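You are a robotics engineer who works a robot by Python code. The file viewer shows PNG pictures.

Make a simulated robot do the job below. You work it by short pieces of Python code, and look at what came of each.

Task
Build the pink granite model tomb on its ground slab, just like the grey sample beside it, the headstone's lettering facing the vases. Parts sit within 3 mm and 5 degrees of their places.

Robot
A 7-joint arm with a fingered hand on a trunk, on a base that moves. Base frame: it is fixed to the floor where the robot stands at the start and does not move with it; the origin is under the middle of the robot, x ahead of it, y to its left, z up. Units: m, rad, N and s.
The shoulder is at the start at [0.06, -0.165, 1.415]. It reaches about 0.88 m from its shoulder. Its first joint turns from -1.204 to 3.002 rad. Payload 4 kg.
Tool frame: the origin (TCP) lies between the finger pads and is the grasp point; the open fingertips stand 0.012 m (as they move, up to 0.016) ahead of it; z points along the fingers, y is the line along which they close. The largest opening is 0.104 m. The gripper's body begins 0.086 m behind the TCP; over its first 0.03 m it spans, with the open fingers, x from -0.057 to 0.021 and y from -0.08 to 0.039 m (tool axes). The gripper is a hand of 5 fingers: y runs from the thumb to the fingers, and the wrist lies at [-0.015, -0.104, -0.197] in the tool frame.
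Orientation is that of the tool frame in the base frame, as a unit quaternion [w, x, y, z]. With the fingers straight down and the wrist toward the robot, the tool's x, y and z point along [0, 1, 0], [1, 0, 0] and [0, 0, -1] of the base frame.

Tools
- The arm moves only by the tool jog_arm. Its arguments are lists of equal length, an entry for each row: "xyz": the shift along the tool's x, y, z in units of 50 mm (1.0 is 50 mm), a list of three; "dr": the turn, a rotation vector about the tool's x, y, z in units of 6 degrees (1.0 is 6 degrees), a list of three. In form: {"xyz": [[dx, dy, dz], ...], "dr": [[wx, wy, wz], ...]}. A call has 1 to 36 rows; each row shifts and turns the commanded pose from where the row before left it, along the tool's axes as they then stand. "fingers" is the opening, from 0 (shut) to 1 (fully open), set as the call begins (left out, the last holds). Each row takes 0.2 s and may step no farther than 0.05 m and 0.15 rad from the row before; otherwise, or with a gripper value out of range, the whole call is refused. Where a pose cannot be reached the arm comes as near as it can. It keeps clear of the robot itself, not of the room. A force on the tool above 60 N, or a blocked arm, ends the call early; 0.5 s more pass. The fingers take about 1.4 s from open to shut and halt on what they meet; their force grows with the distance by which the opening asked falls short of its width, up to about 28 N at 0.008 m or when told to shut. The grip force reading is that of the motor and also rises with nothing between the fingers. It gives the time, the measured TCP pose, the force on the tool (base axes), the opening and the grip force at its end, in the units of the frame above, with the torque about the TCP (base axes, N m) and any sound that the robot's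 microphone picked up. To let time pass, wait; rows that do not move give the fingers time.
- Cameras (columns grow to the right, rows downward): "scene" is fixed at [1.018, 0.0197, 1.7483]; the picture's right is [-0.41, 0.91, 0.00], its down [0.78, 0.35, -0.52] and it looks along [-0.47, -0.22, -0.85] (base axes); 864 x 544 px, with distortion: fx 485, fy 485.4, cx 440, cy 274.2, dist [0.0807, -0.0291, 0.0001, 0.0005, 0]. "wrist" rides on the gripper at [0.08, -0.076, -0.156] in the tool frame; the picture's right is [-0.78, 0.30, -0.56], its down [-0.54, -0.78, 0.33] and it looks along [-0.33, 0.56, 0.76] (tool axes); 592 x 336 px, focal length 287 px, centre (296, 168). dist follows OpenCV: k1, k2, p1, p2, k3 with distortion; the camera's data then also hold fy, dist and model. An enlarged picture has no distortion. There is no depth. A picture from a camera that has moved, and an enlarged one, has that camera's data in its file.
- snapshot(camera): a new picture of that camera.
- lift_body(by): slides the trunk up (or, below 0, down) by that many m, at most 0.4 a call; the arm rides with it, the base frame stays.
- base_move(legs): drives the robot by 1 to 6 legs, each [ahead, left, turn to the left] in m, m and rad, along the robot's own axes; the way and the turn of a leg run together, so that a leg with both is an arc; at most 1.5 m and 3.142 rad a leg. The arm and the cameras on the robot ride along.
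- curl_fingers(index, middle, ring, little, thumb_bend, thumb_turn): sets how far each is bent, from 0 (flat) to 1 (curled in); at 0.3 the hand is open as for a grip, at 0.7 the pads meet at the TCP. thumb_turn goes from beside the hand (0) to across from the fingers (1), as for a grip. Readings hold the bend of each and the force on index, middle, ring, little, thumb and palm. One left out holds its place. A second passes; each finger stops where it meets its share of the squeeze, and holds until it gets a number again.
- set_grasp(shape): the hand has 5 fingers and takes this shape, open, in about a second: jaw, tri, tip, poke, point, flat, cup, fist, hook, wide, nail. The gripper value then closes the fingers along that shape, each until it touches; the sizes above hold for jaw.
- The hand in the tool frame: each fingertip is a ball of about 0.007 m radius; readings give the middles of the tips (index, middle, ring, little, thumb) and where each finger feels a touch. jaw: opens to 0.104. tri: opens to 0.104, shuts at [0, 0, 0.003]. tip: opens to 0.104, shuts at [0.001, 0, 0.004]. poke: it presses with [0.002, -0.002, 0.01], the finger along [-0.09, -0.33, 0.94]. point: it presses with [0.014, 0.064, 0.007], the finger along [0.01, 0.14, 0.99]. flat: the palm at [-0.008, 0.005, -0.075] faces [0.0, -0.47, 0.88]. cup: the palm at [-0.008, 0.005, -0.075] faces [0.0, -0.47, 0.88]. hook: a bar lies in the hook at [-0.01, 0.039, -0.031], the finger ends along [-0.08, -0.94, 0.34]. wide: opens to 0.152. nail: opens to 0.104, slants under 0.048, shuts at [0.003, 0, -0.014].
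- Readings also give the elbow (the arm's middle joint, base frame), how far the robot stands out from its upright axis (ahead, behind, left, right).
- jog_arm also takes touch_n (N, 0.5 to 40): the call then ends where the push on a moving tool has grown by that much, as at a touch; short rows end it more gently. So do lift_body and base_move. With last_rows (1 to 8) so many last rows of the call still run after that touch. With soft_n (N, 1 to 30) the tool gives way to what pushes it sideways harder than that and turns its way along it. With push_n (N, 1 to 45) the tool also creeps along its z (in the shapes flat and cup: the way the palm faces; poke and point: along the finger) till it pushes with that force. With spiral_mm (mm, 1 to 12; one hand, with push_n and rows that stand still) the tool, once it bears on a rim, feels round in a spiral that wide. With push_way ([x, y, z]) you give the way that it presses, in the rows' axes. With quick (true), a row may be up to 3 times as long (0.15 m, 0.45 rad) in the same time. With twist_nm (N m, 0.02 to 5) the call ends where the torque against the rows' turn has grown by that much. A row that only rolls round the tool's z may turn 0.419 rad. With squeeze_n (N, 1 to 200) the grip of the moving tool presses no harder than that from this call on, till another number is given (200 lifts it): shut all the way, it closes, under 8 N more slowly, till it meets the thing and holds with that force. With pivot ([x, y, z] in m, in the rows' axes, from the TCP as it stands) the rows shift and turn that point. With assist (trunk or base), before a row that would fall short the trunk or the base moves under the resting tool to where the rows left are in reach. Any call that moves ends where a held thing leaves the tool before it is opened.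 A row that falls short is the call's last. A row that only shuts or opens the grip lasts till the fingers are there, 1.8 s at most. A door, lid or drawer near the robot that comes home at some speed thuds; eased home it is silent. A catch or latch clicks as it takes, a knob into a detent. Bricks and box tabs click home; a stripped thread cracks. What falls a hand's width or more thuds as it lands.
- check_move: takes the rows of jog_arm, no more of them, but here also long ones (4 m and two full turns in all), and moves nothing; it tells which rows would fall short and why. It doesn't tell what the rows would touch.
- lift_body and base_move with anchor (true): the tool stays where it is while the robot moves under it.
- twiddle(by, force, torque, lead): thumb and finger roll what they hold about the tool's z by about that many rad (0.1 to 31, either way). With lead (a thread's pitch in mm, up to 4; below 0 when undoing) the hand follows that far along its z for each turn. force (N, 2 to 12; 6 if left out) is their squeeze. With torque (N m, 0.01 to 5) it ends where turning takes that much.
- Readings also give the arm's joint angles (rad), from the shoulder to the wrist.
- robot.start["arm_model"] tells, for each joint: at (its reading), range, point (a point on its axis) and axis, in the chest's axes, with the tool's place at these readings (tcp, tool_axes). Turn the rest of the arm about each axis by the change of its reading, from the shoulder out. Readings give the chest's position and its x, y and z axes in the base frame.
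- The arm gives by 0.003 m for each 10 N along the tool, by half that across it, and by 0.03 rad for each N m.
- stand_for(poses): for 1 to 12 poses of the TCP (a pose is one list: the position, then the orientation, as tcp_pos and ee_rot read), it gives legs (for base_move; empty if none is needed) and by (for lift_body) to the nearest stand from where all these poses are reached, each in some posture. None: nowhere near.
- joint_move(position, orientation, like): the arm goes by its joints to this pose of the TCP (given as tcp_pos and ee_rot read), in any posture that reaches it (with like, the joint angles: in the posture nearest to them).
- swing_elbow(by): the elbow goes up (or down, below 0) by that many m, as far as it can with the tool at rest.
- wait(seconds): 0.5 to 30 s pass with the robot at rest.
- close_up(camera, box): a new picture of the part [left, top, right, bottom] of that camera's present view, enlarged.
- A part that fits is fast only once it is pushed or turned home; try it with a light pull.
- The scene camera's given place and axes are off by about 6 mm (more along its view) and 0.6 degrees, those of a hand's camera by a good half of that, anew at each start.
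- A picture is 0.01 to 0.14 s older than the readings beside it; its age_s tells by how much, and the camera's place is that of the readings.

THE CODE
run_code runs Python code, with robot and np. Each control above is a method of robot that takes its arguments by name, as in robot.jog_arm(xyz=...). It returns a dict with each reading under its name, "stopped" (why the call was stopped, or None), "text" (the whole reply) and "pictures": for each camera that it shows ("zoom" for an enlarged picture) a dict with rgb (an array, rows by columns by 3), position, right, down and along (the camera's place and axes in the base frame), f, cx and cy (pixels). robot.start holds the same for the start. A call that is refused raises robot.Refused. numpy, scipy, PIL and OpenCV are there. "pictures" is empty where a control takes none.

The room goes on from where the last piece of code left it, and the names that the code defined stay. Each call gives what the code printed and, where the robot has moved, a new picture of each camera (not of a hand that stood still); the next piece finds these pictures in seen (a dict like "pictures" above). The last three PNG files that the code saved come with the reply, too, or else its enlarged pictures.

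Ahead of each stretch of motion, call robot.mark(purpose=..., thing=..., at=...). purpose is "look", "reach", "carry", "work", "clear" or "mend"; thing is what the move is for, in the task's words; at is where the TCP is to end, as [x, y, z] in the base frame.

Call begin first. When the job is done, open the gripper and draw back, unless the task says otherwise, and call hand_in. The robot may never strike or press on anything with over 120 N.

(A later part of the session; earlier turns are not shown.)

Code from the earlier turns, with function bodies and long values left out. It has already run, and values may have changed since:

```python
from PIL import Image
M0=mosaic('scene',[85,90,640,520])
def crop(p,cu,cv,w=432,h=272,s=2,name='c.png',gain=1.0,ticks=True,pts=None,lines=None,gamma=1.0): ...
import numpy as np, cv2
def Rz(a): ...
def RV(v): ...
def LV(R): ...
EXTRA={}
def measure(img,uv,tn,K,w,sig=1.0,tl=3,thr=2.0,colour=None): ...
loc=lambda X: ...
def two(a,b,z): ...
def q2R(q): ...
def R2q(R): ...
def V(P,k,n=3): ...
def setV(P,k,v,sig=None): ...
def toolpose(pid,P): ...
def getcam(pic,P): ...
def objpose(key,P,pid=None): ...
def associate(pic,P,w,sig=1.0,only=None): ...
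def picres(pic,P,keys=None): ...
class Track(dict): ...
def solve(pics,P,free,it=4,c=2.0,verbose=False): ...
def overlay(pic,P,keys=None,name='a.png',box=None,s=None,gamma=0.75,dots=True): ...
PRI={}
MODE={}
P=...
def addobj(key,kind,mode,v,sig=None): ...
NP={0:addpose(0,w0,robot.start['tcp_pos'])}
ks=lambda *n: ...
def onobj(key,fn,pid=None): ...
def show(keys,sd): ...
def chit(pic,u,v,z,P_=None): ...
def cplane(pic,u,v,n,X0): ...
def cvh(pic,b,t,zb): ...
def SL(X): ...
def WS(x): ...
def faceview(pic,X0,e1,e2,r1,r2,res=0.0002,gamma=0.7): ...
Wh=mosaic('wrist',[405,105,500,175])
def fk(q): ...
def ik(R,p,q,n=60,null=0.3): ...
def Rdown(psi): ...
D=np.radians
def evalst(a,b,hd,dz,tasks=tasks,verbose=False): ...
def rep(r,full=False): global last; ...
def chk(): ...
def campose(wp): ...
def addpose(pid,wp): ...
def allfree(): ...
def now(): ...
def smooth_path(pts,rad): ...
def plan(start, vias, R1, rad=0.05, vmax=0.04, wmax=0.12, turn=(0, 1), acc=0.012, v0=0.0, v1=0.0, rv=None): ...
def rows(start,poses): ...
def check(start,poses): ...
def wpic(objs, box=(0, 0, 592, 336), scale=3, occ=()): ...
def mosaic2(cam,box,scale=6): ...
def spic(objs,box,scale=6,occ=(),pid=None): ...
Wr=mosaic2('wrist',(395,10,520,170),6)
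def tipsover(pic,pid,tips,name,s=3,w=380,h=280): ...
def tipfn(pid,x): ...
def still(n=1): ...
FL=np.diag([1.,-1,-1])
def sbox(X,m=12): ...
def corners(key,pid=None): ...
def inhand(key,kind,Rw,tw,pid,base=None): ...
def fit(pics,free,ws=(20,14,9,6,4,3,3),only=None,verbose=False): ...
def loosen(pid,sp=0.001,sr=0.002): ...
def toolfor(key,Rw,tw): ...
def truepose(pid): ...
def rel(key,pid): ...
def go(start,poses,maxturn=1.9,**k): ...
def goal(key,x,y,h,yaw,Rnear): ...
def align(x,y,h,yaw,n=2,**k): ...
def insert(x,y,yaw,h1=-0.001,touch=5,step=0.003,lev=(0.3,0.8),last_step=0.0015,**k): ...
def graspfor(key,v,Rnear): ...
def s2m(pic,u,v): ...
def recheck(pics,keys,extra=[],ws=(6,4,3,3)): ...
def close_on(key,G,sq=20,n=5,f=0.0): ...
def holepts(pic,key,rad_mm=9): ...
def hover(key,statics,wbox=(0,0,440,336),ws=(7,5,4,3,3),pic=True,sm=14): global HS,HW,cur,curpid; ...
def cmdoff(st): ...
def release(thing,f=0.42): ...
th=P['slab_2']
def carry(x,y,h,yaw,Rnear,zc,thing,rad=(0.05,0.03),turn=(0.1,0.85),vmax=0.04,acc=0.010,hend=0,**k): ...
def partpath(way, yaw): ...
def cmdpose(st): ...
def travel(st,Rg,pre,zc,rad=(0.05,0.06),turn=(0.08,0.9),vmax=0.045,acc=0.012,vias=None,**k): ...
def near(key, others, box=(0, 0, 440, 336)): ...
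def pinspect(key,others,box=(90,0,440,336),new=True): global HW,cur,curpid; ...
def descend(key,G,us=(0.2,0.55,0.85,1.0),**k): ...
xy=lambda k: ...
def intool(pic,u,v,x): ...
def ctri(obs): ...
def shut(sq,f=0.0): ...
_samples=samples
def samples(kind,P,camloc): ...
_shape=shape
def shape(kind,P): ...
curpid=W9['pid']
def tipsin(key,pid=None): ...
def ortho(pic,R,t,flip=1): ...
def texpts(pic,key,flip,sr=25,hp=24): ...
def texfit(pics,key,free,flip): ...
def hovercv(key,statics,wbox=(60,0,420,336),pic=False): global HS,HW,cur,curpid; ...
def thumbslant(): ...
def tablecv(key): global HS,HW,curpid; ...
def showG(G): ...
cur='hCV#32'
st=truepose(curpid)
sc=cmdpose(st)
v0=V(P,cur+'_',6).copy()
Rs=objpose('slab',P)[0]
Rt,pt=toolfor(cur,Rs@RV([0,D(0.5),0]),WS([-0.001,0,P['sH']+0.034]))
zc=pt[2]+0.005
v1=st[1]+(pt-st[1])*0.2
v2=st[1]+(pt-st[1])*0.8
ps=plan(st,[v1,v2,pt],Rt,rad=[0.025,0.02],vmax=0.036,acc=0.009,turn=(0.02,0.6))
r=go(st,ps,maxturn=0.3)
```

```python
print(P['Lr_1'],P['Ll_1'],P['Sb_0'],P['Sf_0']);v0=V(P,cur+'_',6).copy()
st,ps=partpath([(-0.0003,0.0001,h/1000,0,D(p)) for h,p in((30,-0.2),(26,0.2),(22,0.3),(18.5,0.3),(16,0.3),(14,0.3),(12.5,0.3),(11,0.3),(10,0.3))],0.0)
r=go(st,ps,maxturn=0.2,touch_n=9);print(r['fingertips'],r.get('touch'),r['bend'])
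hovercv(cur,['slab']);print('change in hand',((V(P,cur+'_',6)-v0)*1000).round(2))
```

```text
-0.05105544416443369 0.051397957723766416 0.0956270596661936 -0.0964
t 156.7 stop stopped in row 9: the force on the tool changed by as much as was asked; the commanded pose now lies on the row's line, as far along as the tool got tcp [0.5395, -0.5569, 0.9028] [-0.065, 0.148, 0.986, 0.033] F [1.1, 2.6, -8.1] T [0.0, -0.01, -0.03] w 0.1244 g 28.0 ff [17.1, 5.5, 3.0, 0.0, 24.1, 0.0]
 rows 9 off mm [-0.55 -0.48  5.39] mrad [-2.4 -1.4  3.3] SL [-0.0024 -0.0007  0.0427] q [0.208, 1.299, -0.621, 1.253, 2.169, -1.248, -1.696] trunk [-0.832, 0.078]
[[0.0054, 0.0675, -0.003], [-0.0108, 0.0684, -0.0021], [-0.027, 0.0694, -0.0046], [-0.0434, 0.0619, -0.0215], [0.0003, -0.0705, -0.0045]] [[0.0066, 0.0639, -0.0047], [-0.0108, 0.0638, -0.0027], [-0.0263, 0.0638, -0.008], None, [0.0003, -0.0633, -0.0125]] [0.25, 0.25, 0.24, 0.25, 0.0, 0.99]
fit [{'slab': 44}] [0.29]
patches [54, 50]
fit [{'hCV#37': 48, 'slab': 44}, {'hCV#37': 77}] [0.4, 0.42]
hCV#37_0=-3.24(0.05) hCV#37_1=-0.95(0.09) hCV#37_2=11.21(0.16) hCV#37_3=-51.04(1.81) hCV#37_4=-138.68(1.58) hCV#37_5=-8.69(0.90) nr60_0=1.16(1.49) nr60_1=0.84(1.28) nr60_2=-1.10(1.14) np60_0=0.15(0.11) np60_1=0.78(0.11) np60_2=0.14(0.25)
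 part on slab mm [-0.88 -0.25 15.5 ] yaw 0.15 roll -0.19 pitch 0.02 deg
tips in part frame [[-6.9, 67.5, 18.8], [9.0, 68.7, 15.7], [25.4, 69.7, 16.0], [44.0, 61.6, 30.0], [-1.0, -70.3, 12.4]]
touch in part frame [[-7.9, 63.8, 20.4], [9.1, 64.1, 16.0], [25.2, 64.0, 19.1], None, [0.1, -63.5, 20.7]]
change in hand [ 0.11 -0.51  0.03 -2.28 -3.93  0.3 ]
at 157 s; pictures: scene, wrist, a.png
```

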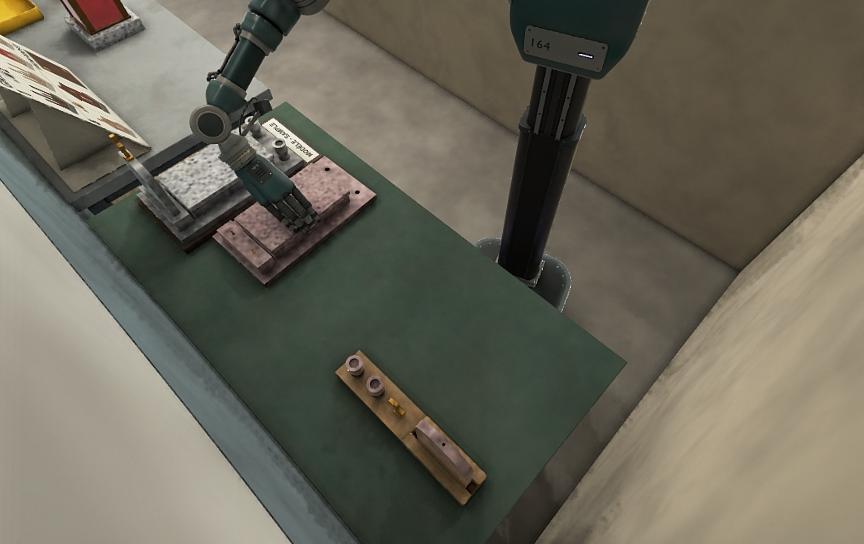

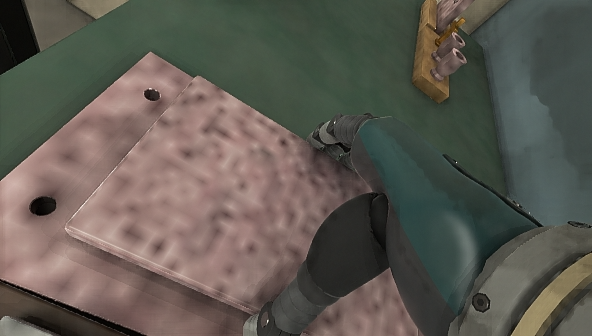

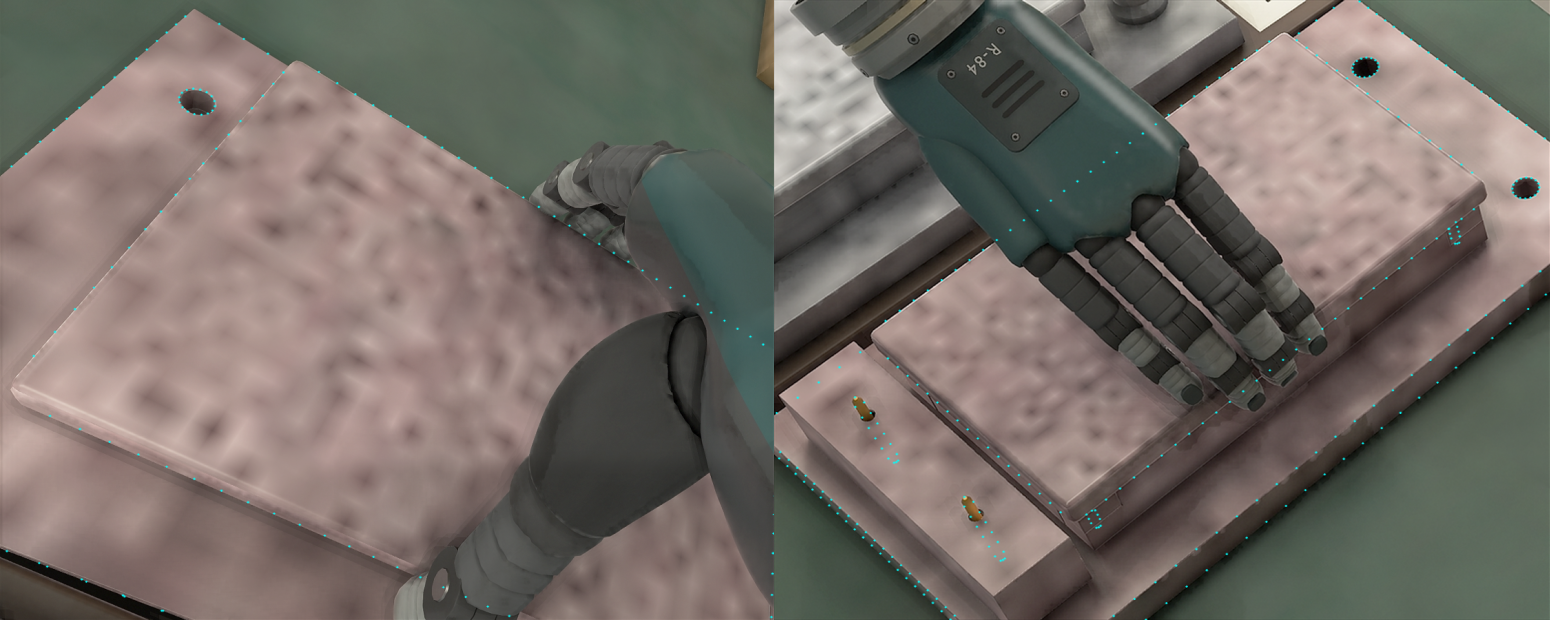

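```python
SR=spic([],(325,340,500,515));print(SR['rgb'].shape)
crop(SR,SR['rgb'].shape[1]/2,SR['rgb'].shape[0]/2,SR['rgb'].shape[1],SR['rgb'].shape[0],1.0,'a.png',gamma=0.65)
print(Wr['rgb'].shape,Wh['rgb'].shape,M0['rgb'].shape)
crop(Wr,Wr['rgb'].shape[1]/2,Wr['rgb'].shape[0]/2,Wr['rgb'].shape[1],Wr['rgb'].shape[0],1.0,'b.png',gamma=0.65)
crop(Wh,Wh['rgb'].shape[1]/2,Wh['rgb'].shape[0]/2,Wh['rgb'].shape[1],Wh['rgb'].shape[0],1.0,'c.png',gamma=0.65)
```

```text
(1033, 1045, 3)
(959, 749, 3) (419, 591, 3) (2547, 3273, 3)
at 157 s; pictures: a.png, b.png, c.png
```

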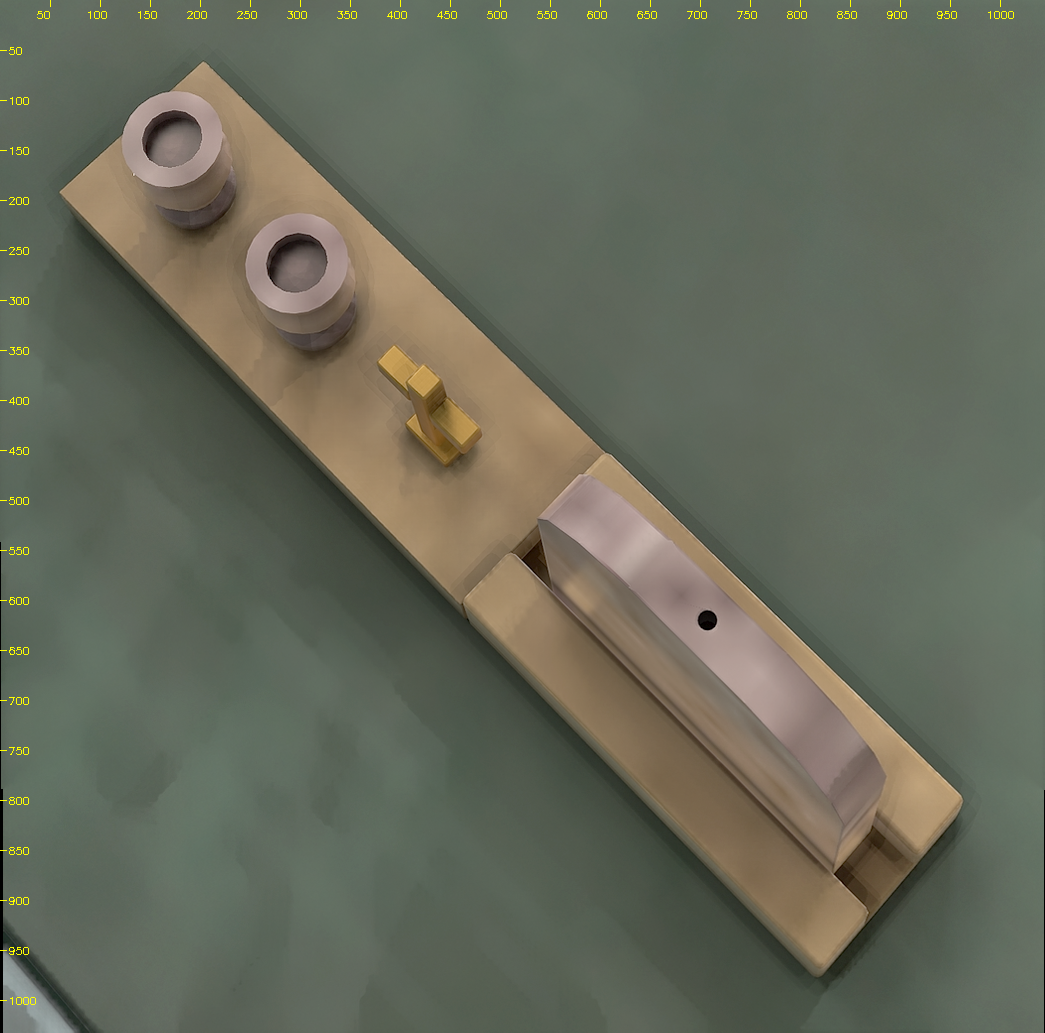

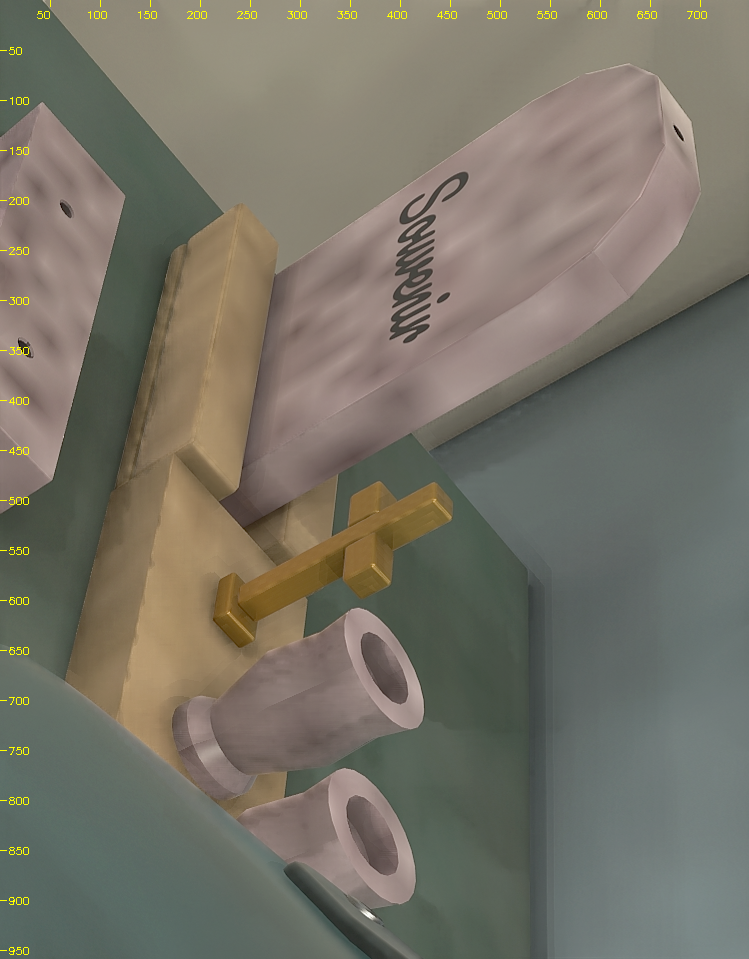

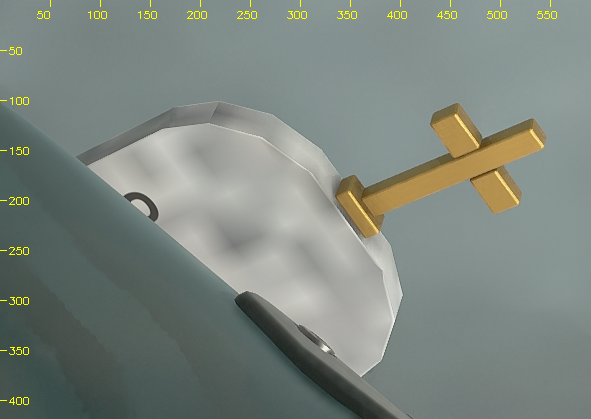

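```python
E,C,N,B=_shape('plinth',P);print(np.array(E).shape,np.array(E)[:2],C,N,B)
print(Wr.get('pid'),Wr.get('cam'),Wh.get('pid'))
def T3(name,obs):
    X,e=ctri(obs);print(name,(SL(X)*1000).round(1),e);return X
Xh=T3('head hole',[(SR,707,620),(Wr,678,132)])
Xv1=T3('vase near headstone',[(SR,297,263),(Wr,384,668)])
Xv2=T3('vase outer',[(SR,172.5,139),(Wr,372,835)])
Xc=T3('cross top',[(SR,425,381),(Wr,443,504)])
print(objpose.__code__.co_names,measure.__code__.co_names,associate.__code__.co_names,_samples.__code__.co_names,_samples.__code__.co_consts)
import dis;dis.dis(associate)
```

```text
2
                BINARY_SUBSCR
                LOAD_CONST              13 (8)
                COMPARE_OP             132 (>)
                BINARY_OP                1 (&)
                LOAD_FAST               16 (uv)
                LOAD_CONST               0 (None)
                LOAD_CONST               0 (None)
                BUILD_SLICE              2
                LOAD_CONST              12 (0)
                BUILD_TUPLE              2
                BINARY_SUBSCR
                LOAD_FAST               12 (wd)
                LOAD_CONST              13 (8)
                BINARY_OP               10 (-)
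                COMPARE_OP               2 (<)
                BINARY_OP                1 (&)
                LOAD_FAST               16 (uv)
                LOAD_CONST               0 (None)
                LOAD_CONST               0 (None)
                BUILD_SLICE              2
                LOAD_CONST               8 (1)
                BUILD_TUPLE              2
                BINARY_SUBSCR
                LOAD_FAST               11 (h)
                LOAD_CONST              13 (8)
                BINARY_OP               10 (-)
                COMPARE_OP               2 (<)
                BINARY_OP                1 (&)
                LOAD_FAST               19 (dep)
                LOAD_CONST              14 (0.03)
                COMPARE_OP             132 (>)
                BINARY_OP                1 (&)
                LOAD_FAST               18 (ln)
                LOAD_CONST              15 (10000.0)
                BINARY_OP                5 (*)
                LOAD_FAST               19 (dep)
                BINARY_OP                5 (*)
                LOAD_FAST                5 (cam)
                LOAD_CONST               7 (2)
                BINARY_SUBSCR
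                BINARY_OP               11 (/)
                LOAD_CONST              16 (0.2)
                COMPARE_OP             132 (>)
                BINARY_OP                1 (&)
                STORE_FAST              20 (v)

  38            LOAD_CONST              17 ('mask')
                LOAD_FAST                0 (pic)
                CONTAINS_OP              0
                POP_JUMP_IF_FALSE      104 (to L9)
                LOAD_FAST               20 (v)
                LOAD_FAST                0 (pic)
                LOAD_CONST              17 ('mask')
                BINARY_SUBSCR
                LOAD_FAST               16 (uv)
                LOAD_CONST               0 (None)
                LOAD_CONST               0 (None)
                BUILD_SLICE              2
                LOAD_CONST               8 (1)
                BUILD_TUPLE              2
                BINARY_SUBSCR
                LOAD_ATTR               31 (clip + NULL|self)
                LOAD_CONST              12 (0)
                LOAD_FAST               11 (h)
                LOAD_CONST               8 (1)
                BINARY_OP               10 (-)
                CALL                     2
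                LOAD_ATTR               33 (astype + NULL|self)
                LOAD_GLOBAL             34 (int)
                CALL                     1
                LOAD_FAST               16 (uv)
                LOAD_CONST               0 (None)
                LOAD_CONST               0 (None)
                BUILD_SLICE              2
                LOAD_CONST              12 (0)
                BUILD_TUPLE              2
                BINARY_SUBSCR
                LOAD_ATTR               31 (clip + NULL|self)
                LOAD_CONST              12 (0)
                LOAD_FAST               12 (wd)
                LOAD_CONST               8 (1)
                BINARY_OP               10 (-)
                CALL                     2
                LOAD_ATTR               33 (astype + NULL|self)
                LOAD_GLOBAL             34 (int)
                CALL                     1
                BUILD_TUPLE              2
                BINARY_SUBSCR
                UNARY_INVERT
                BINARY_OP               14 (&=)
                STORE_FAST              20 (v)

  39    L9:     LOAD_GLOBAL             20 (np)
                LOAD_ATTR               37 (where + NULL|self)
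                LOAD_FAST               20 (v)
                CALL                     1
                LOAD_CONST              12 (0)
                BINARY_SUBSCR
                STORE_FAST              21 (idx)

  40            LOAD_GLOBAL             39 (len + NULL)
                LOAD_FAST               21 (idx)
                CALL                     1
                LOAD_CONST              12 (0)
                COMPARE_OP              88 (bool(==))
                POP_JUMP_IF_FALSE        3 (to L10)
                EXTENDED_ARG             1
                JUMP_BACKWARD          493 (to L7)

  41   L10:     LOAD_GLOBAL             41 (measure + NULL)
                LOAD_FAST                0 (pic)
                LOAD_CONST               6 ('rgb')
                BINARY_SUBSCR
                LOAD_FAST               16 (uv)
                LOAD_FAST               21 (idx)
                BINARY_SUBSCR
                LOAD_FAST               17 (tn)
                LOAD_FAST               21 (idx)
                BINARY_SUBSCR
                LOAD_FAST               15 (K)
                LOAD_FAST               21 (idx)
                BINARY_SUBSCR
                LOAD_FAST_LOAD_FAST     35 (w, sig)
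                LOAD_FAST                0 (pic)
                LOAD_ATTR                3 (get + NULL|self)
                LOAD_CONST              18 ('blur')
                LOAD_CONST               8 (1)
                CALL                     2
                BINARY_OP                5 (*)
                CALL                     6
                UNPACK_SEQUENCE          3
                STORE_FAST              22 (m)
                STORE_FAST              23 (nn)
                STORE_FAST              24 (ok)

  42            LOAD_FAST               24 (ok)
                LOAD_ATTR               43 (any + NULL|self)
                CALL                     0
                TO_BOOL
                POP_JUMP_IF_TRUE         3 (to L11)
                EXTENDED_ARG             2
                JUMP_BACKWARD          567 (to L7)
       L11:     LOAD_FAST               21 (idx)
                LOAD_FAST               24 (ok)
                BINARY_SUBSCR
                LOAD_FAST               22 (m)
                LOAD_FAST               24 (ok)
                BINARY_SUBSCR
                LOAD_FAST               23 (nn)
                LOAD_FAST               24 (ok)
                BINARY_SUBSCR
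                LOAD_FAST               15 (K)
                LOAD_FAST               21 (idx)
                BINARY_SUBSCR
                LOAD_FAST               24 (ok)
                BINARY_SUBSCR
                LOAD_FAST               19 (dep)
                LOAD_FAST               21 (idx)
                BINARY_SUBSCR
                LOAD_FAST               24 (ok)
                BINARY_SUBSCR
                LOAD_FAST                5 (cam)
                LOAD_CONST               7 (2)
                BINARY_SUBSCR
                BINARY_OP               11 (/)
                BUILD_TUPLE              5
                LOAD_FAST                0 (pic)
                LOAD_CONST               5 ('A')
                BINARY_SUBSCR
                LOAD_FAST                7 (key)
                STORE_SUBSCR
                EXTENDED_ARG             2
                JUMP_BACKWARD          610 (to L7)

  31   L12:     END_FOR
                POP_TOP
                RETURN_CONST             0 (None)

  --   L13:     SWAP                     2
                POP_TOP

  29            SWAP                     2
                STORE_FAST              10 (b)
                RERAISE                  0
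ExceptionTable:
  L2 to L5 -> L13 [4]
at 157 s; pictures: none, as the robot has not moved
```

```python
E,C,N,B=_shape('plinth',P);print(np.array(E).shape,np.array(E)[:2].round(4).tolist(),C,N,B)
print(Wr.get('pid'),Wr.get('cam'),Wh.get('pid'))
Xh=T3('head hole',[(SR,707,620),(Wr,678,132)])
Xv1=T3('vase near headstone',[(SR,297,263),(Wr,384,668)])
Xv2=T3('vase outer',[(SR,172.5,139),(Wr,372,835)])
Xc=T3('cross top',[(SR,425,381),(Wr,443,504)])
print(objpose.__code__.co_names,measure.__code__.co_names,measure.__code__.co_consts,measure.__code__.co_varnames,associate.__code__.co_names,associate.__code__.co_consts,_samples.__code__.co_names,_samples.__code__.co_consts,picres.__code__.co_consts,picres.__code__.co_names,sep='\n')
X,T,K=samples('plinth',P,np.array([0.1,0.1,0.3]));print(X.shape,np.unique(K,return_counts=True))
X,T,K=samples('slab',P,np.array([0.1,0.1,0.3]));print(X.shape,np.unique(K,return_counts=True))
```

```text
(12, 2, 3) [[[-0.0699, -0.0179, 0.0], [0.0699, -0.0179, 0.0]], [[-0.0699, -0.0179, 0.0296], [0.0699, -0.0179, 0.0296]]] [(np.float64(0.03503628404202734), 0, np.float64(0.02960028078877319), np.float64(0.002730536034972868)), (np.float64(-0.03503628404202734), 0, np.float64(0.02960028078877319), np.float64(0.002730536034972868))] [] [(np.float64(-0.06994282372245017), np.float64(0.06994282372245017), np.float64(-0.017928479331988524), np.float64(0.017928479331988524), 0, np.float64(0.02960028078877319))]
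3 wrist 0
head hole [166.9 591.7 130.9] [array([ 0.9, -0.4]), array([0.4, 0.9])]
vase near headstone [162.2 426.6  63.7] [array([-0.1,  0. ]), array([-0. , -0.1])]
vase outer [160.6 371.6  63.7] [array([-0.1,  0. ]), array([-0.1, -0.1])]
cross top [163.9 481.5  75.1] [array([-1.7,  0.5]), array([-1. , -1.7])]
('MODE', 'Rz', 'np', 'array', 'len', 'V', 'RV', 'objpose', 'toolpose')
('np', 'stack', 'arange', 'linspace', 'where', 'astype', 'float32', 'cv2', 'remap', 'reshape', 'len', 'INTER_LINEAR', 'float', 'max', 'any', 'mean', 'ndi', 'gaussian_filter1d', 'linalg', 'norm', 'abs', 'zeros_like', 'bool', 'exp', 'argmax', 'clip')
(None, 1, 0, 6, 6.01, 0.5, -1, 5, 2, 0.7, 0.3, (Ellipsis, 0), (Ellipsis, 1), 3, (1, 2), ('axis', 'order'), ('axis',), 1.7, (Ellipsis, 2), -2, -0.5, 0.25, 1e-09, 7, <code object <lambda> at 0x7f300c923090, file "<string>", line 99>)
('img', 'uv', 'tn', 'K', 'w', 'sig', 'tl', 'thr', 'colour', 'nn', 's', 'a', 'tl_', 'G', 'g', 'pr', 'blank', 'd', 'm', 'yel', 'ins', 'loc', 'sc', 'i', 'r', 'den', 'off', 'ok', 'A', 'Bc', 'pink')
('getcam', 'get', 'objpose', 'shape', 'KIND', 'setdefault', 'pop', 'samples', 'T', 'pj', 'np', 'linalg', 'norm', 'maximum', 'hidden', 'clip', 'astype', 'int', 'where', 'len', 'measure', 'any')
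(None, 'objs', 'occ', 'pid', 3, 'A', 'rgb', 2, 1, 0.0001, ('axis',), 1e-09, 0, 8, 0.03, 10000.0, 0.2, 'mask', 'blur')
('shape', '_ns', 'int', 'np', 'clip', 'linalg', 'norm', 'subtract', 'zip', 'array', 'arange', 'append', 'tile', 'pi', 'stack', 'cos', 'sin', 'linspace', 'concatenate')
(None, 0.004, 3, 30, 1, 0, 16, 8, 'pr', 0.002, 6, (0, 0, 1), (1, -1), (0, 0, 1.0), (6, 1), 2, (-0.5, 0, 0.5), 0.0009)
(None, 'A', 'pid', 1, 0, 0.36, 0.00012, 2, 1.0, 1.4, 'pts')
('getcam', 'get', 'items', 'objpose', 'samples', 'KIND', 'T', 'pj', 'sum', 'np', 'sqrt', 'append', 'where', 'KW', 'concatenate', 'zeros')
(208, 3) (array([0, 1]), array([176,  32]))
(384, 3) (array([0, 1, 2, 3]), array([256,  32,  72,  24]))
at 157 s; pictures: none, as the robot has not moved
```

```python
Rs=objpose('slab',P)[0];ea,eb,ez=Rs[:,0],Rs[:,1],np.array([0,0,1.])
d=(Xh-Xv2);d[2]=0;d/=np.linalg.norm(d);nrm=np.cross(d,ez);print(np.degrees(np.arctan2(d@ea,d@eb)),nrm@ea)
X0=np.r_[Xh[:2],P['zt']]
a=faceview(Wr,X0-nrm*0.008,-d,ez,(-0.075,0.075),(-0.005,0.14),0.0002)
b=faceview(Wr,np.r_[Xc[:2],P['zt']]-nrm*0.004,-d,ez,(-0.03,0.075),(-0.005,0.14),0.0002)
Image.fromarray(np.hstack([a,b])).save('a.png')
# top views at several heights from the fixed camera
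ims=[faceview(SR,X0+ez*z,-d,nrm,(-0.09,0.26),(-0.04,0.04),0.00025) for z in (0.131,0.064,0.02)]
Image.fromarray(np.vstack(ims)).save('b.png')
```

```text
1.6474288748740793 0.999586659304356
at 157 s; pictures: a.png, b.png
```

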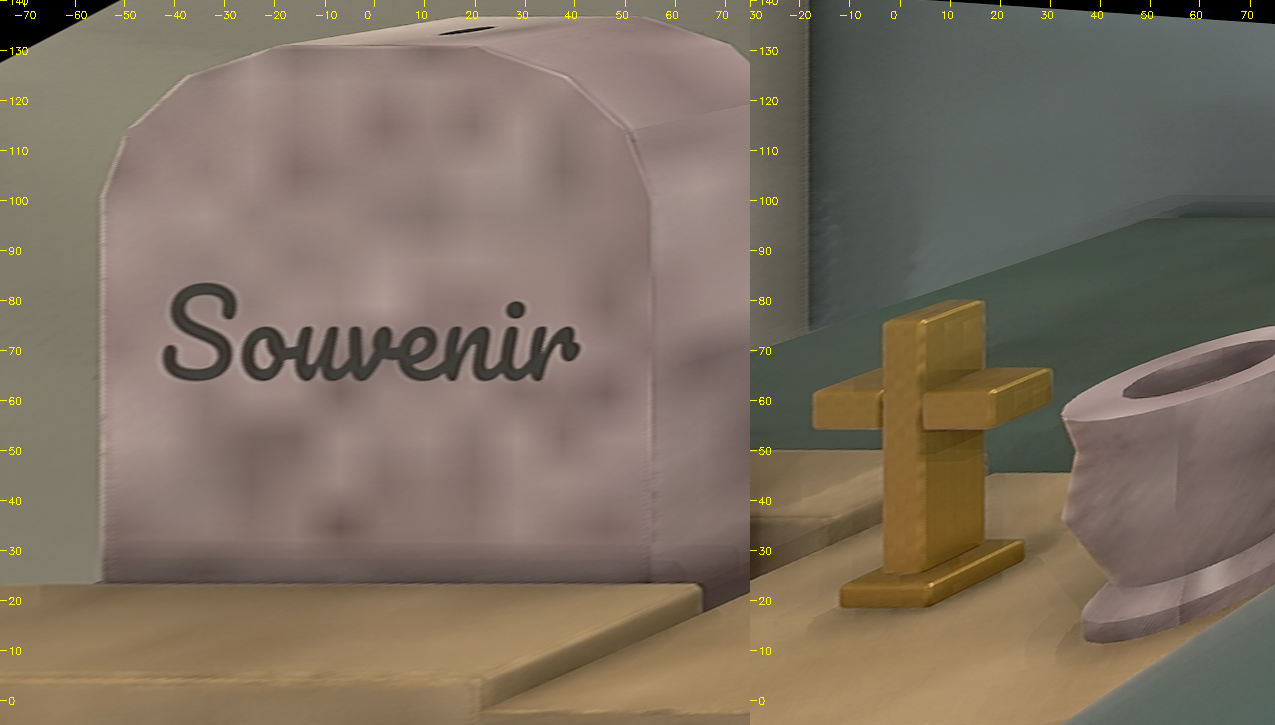

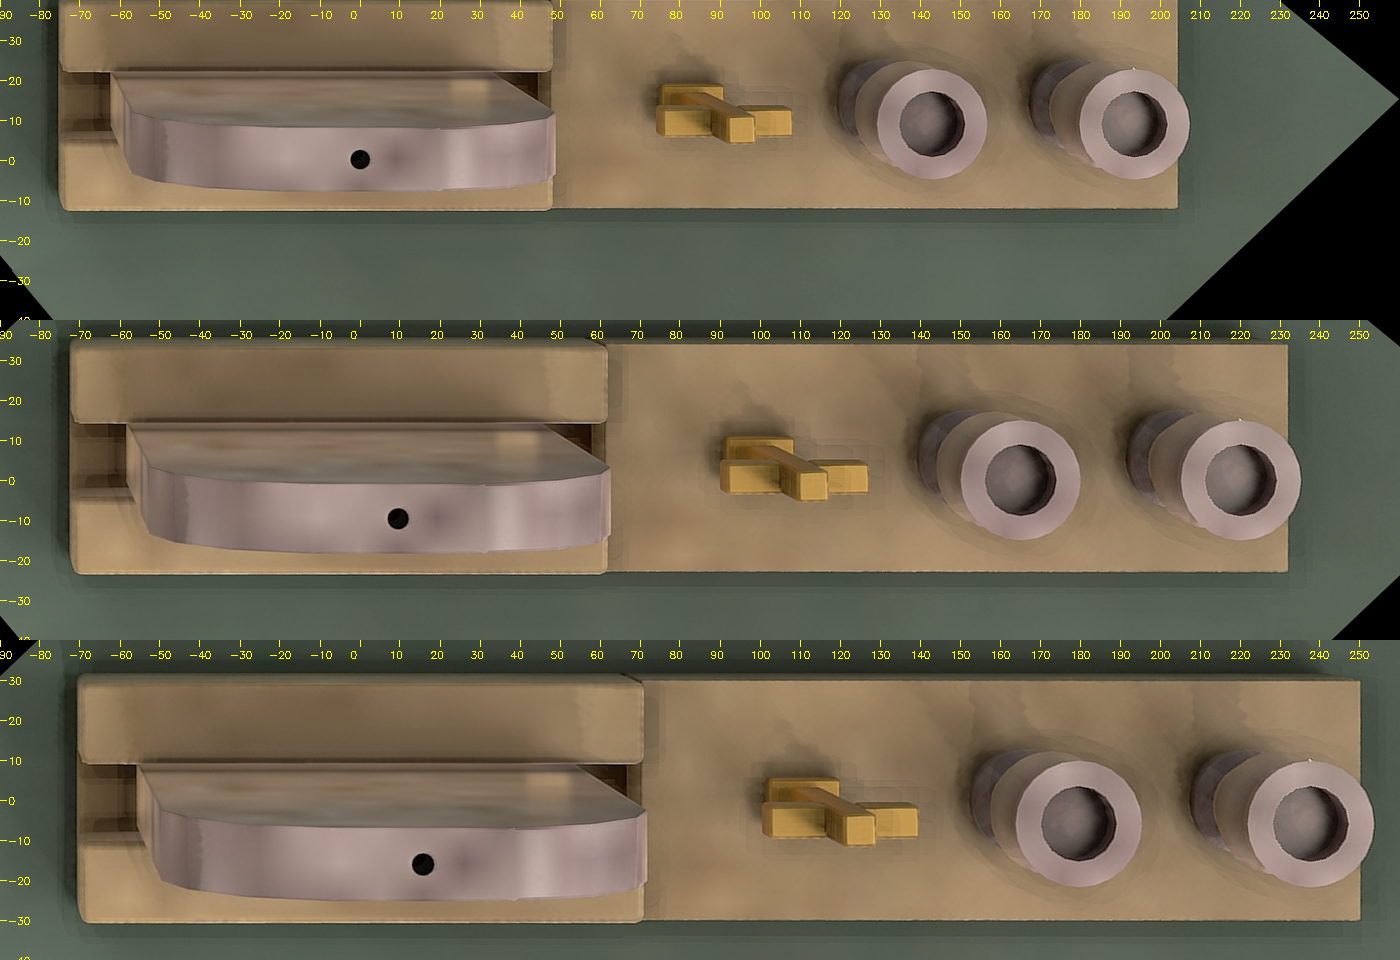

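```python
for k,v in dict(hW=0.110,hT=0.016,hH=0.125,hx1=0.020,hx2=0.0385,hz2=0.0065,hx3=0.0505,hz3=0.0175,hz4=0.0305,hhr=0.0025).items(): P[k]=v;PRI[k]=(v,0.002)
PRI['hH']=(0.125,0.005)
def headshape(P):
    H,w,t=P['hH'],P['hW']/2,P['hT']/2
    half=[(w,0),(w,H-P['hz4']),(P['hx3'],H-P['hz3']),(P['hx2'],H-P['hz2']),(P['hx1'],H)]
    pr=half+[(-x,z) for x,z in half[::-1]];E=[]
    for i,(x,z) in enumerate(pr):
        x2,z2=pr[(i+1)%len(pr)]
        for y in(-t,t): E.append([[x,y,z],[x2,y,z2]])
        if z==0: E.append([[x,-t,z],[x,t,z]])
    B=[(-w,w,-t,t,0,H-P['hz4']),(-P['hx3'],P['hx3'],-t,t,0,H-P['hz3']),(-P['hx2'],P['hx2'],-t,t,0,H-P['hz2']),(-P['hx1'],P['hx1'],-t,t,0,H)]
    return np.array(E),[(0,0,H,P['hhr'])],[],B
EXTRA['head']=headshape
yaw=np.arctan2(d[1],d[0])
addobj('HD','head',('free',),[Xh[0],Xh[1],Xh[2]-P['hH'],0,0,yaw],[0.003]*3+[0.02]*3);print(objpose('HD',P))
# the rack as an occluder
EXTRA['rack']=lambda P:(np.array([[[0,0,0],[0.01,0,0]]]),[],[],[(-0.07,0.07,0.0087,0.03,0,0.0235),(-0.07,0.07,-0.03,-0.0087,0,0.0235),(-0.25,-0.07,-0.03,0.03,0,0.0195)])
addobj('RK','rack',('table',),[Xh[0],Xh[1],yaw])
SR['objs']=['HD'];SR['occ']=['RK'];SR['A']={};SR['pts']=[]
Wr2=dict(Wr);Wr2.update(objs=['HD'],occ=['RK'],A={},pts=[])
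fr=['HD_%d'%i for i in range(6)]+['hW','hT','hx1','hx2','hz2','hx3','hz3','hz4','hhr']
sd=fit([SR,Wr2],fr,(6,4,3,3));show(fr,sd)
Ro,to=objpose('HD',P);print(SL(to),SL(to+Ro[:,2]*P['hH']),np.degrees(LV(Rs.T@Ro@Rz(-np.pi/2))))
overlay(SR,P,None,'a.png',box=(450,430,1000,1000));overlay(Wr2,P,None,'b.png',box=(150,30,749,560));
```

```text
(array([[ 0.3313, -0.9435,  0.    ],
       [ 0.9435,  0.3313,  0.    ],
       [ 0.    ,  0.    ,  1.    ]]), array([ 0.8801, -0.0446,  0.8663]))
fit [{'HD': 94}, {'HD': 123}] [0.21, 0.23]
HD_0=880.07(0.21) HD_1=-44.66(0.16) HD_2=866.29(0.05) HD_3=1.62(1.48) HD_4=0.97(2.22) HD_5=1234.01(1.19) hW=110.27(0.32) hT=15.94(0.08) hx1=20.10(0.90) hx2=38.32(1.05) hz2=6.09(0.55) hx3=50.13(0.72) hz3=17.10(1.03) hz4=30.53(1.19) hhr=2.43(0.11)
[0.1668 0.5916 0.0059] [0.167  0.5917 0.1309] [-0.0543  0.0933 -1.5938]
at 157 s; pictures: a.png, b.png
```

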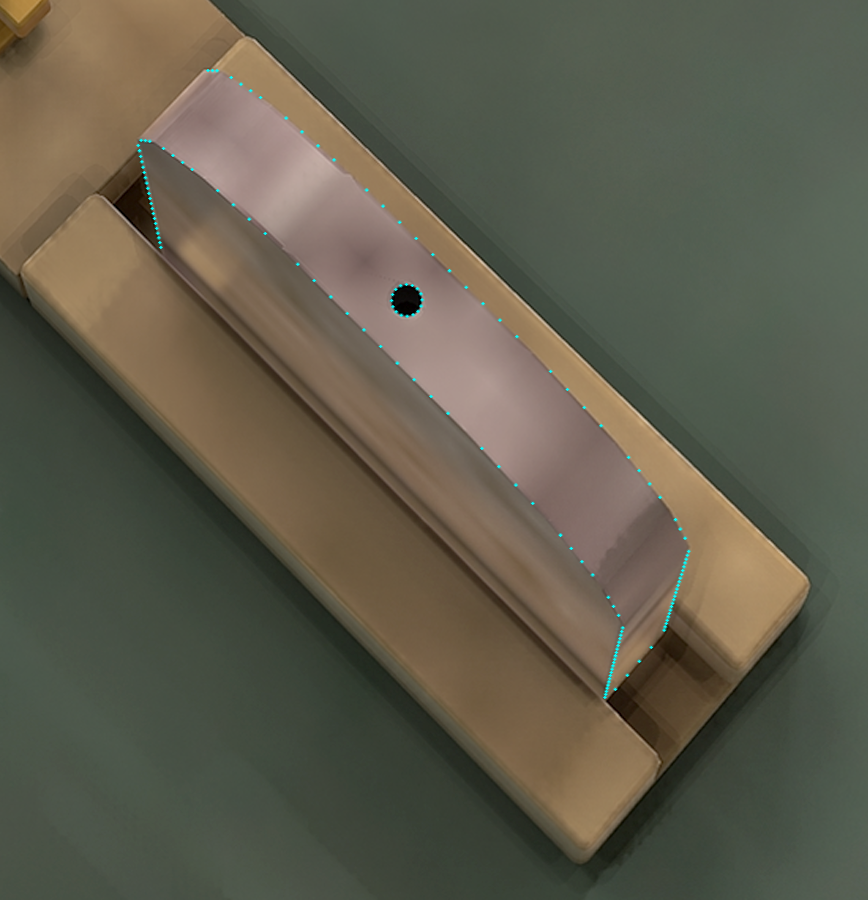

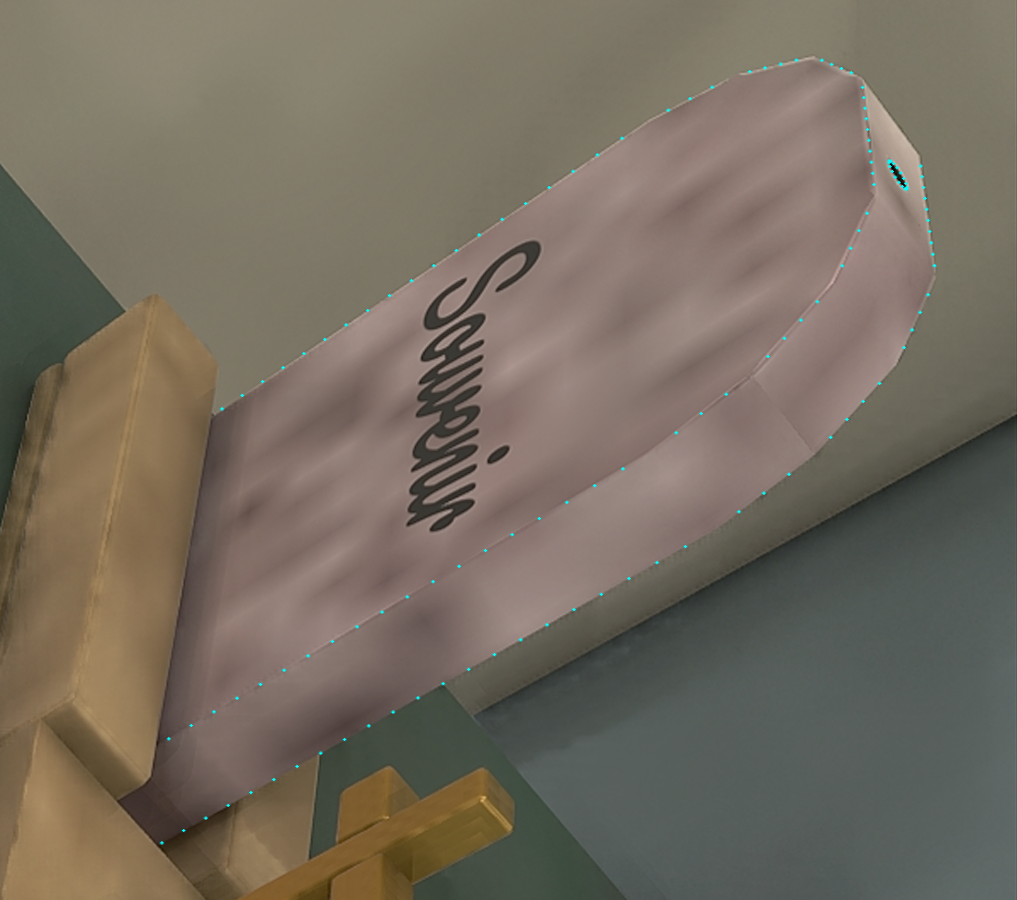

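```python
print(FL)
GH=(FL,[-0.0003,-0.0005,P['hH']-0.022],[0,0,0])
Rg,g=graspfor('HD',GH,Rdown(th));print(SL(g),np.degrees(LV(Rg@Rdown(th).T)))
st=truepose(curpid);sc=cmdpose(st);pre=g+[0,0,0.045]
v1=sc[1]+[0,0,0.075];v2=pre+[0,0,0.02]-eb*0.06
ps=[sc]+plan(sc,[v1,v2,pre],Rg,rad=[0.05,0.05],vmax=0.048,acc=0.012,turn=(0.08,0.85))
print(len(ps),np.degrees(LV(Rg@sc[0].T)));print([ (SL(p)*1000).round().tolist() for R,p in ps])
c=robot.check_move(**rows(sc,ps));print(c['text'])
```

```text
[[ 1.  0.  0.]
 [ 0. -1.  0.]
 [ 0.  0. -1.]]
[0.1675 0.592  0.1089] [-0.0234  0.1054 -1.5888]
 commanded - true mm [-0.57 -0.32 -1.25] mrad [-4.8  0.  -3.3]
22 [ -9.2134  -1.3849 -91.8389]
[[-3.0, -0.0, 42.0], [-3.0, -0.0, 49.0], [-3.0, -0.0, 69.0], [-1.0, 7.0, 99.0], [10.0, 41.0, 121.0], [24.0, 84.0, 126.0], [36.0, 120.0, 130.0], [46.0, 154.0, 133.0], [56.0, 185.0, 137.0], [66.0, 215.0, 140.0], [75.0, 245.0, 143.0], [85.0, 274.0, 146.0], [95.0, 304.0, 149.0], [105.0, 335.0, 153.0], [115.0, 369.0, 156.0], [127.0, 405.0, 160.0], [141.0, 449.0, 165.0], [155.0, 494.0, 170.0], [165.0, 536.0, 169.0], [167.0, 566.0, 162.0], [168.0, 585.0, 156.0], [168.0, 592.0, 154.0]]
every row is in reach
fingertips at the last pose, as now bent (base frame): [[0.947, -0.061, 1.017], [0.941, -0.077, 1.016], [0.937, -0.093, 1.019], [0.925, -0.105, 1.036], [0.814, -0.021, 1.019]]
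at 157 s; pictures: scene, wrist
```

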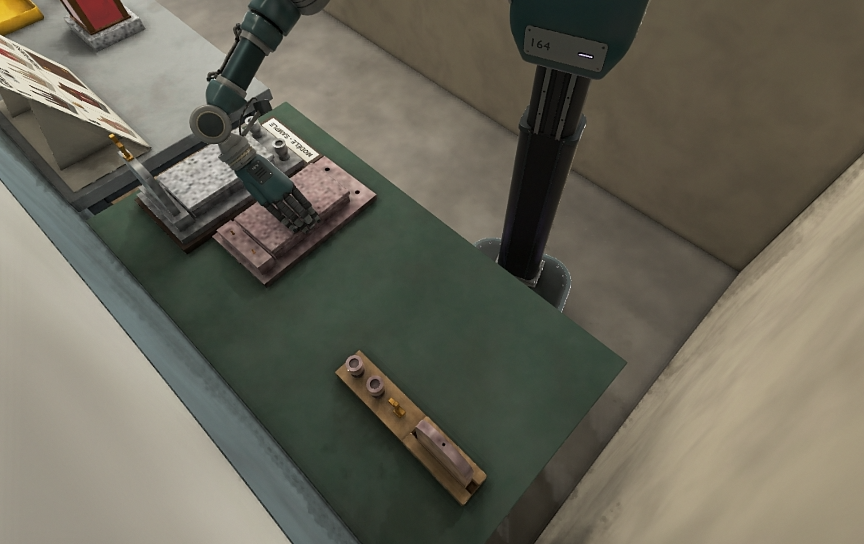

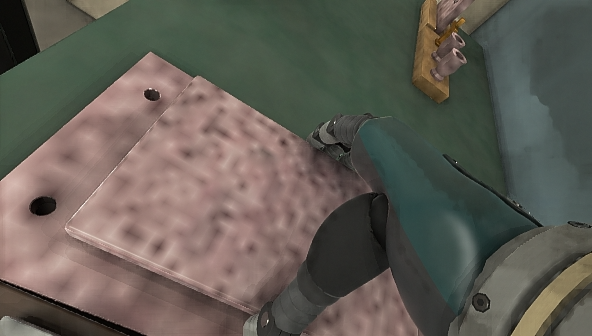

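```python
st=release('cover slab',1.0);print(last['finger forces'])
if max(last['finger forces'])>1: rep(robot.jog_arm(**still(1)))
sc=cmdpose(st)
robot.mark(purpose='reach',thing='headstone',at=g.tolist())
ps=plan(sc,[sc[1]+[0,0,0.075],v2,pre],Rg,rad=[0.05,0.05],vmax=0.048,acc=0.012,turn=(0.08,0.85))
r=go(sc,ps)
rep(robot.set_grasp(shape='tri'))
# the cover, from the fixed camera
addobj('CVs','cover',('on','slab'),[-0.0006,0,0.0155,0,0,0]) if False else None
print(MODE['PLs'],V(P,'PLs_',6))
HW=wpic(['HD'],(90,0,440,336),4,occ=['RK']);curpid=HW['pid'];loosen(curpid,0.0008,0.002)
sd=fit([HW],NP[curpid],(10,6,4,3));R,t=truepose(curpid);Ro,to=objpose('HD',P)
print('part in tool',(R.T@(to-t)*1000).round(2),np.degrees(LV(FL.T@R.T@Ro)).round(2),'np',(V(P,'np%s_'%curpid)*1000).round(2));overlay(HW,P,None,'a.png');
```

```text
t 159.0 stop None tcp [0.5391, -0.5566, 0.904] [-0.064, 0.147, 0.986, 0.034] F [-0.1, 0.0, -0.1] T [0.0, 0.01, -0.01] w 0.1515 g 0.0 ff [0.1, 0.1, 0.0, 0.0, 0.0, 0.0]
[0.1, 0.1, 0.0, 0.0, 0.0, 0.0]
 commanded - true mm [-0.41  0.03 -1.1 ] mrad [-4.7  0.1 -3.4]
t 163.8 stop None tcp [0.8809, -0.0436, 1.0143] [0.0, 0.815, 0.58, -0.001] F [-0.8, -0.8, -0.1] T [-0.02, -0.03, 0.03] w 0.1515 g 0.0 ff [0.0, 0.0, 0.1, 0.0, 0.1, 0.1]
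 rows 21 off mm [-0.08  0.71 -0.56] mrad [-1.  -1.5  4.9] SL [0.1672 0.5927 0.1533] q [1.131, -0.061, -1.079, 0.878, 0.316, -1.375, 1.169] trunk [-0.831, 0.079]
t 164.7 stop None tcp [0.8807, -0.0437, 1.014] [0.0, 0.815, 0.58, -0.001] F [-0.9, 0.1, -0.7] T [-0.03, -0.02, 0.02] w 0.1042 g 0.0 ff [0.0, 0.0, 0.0, 0.0, 0.0, 0.0]
('on', 'slab') [ 0.1309 -0.      0.      0.      0.      1.5657]
fit [{'HD': 110}] [0.23]
part in tool [ -1.94  -0.19 147.3 ] [ 0.03  0.02 -0.24] np [0.36 0.98 0.1 ]
at 165 s; pictures: scene, wrist, a.png
```

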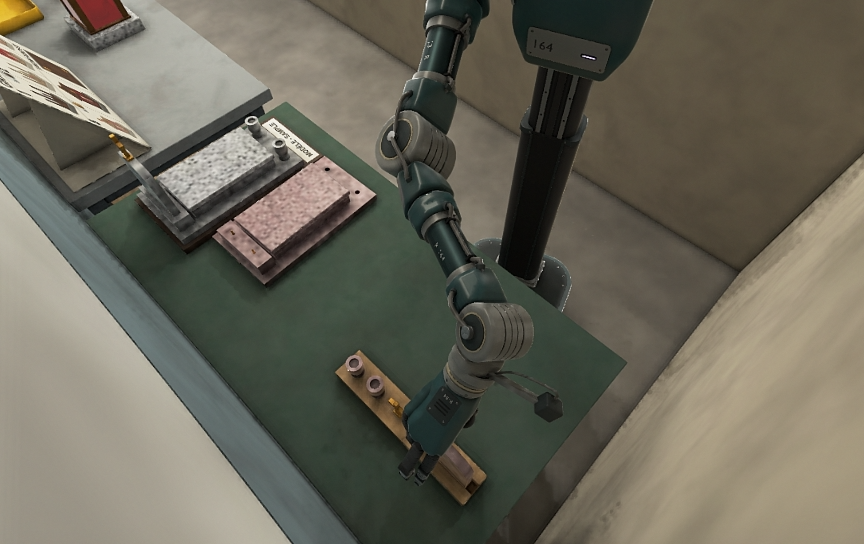

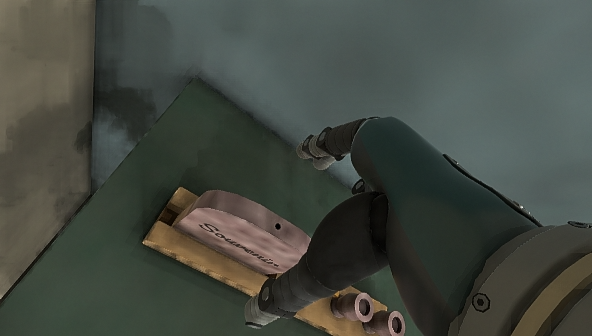

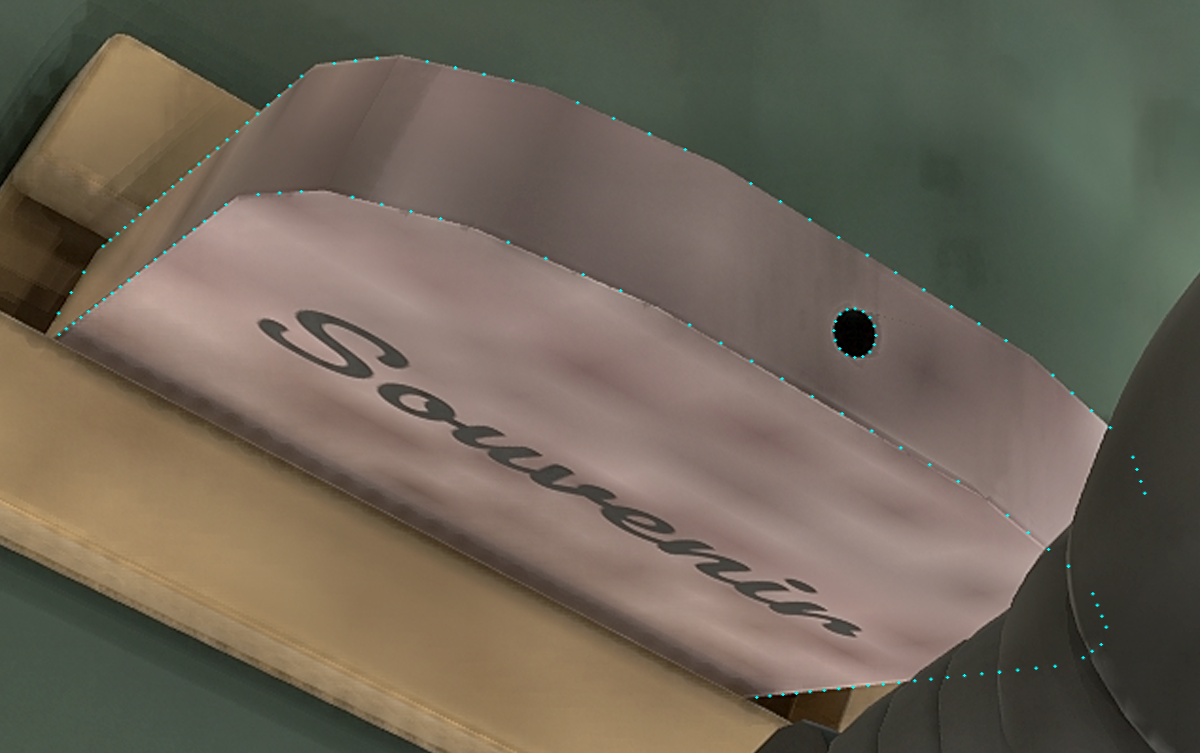

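```python
fr=addobj('CVs','cover',('on','slab'),[-0.0006,0,0.015,0,0,0],[0.002,0.002,0.0005,0.005,0.005,0.02])
S=spic(['CVs'],sbox(corners('CVs'),25),occ=['PLs'])
sd=fit([S],fr,(6,4,3));show(fr,sd);S['objs']=['CVs','slab','PLs'];overlay(S,P,None,'b.png')
ST=['slab','PLs','CVs']
r=descend('HD',GH,us=(0.15,0.5,0.85,1.0),fingers=0.36)
HW=wpic(['HD'],(90,60,400,336),4,occ=['RK']);curpid=HW['pid'];loosen(curpid,0.0008,0.002)
sd=fit([HW],NP[curpid],(10,6,4,3));R,t=truepose(curpid);Ro,to=objpose('HD',P)
print('part in tool',(R.T@(to-t)*1000).round(2),np.degrees(LV(FL.T@R.T@Ro)).round(2),'np',(V(P,'np%s_'%curpid)*1000).round(2));overlay(HW,P,None,'a.png');print(last['fingertips'])
```

```text
fit [{'CVs': 96}] [0.26]
CVs_0=0.03(0.21) CVs_1=-0.42(0.39) CVs_2=15.26(0.45) CVs_3=-3.62(1.76) CVs_4=13.15(2.73) CVs_5=-10.32(2.32)
t 166.0 stop None tcp [0.8791, -0.0471, 0.9703] [0.0, 0.817, 0.576, 0.0] F [0.7, -0.3, 0.3] T [0.01, -0.02, -0.01] w 0.0418 g 11.2 ff [0.1, 0.1, 0.0, 0.0, 0.0, 0.0]
 rows 4 off mm [-1.84 -1.25  0.89] mrad [ 2.6  0.4 -4.7] SL [0.1661 0.5903 0.1098] q [1.162, -0.042, -1.306, 0.817, 0.466, -1.26, 1.292] trunk [-0.831, 0.079]
fit [{'HD': 97}] [0.18]
part in tool [  1.75   1.05 104.08] [-0.08  0.1   0.26] np [-0.23 -0.39  0.2 ]
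[[0.0077, 0.0278, 0.0033], [-0.0089, 0.0278, 0.0025], [-0.0257, -0.007, -0.0561], [-0.0364, -0.0082, -0.0629], [0.0003, -0.0235, 0.0022]]
at 166 s; pictures: scene, wrist, b.png, a.png
```

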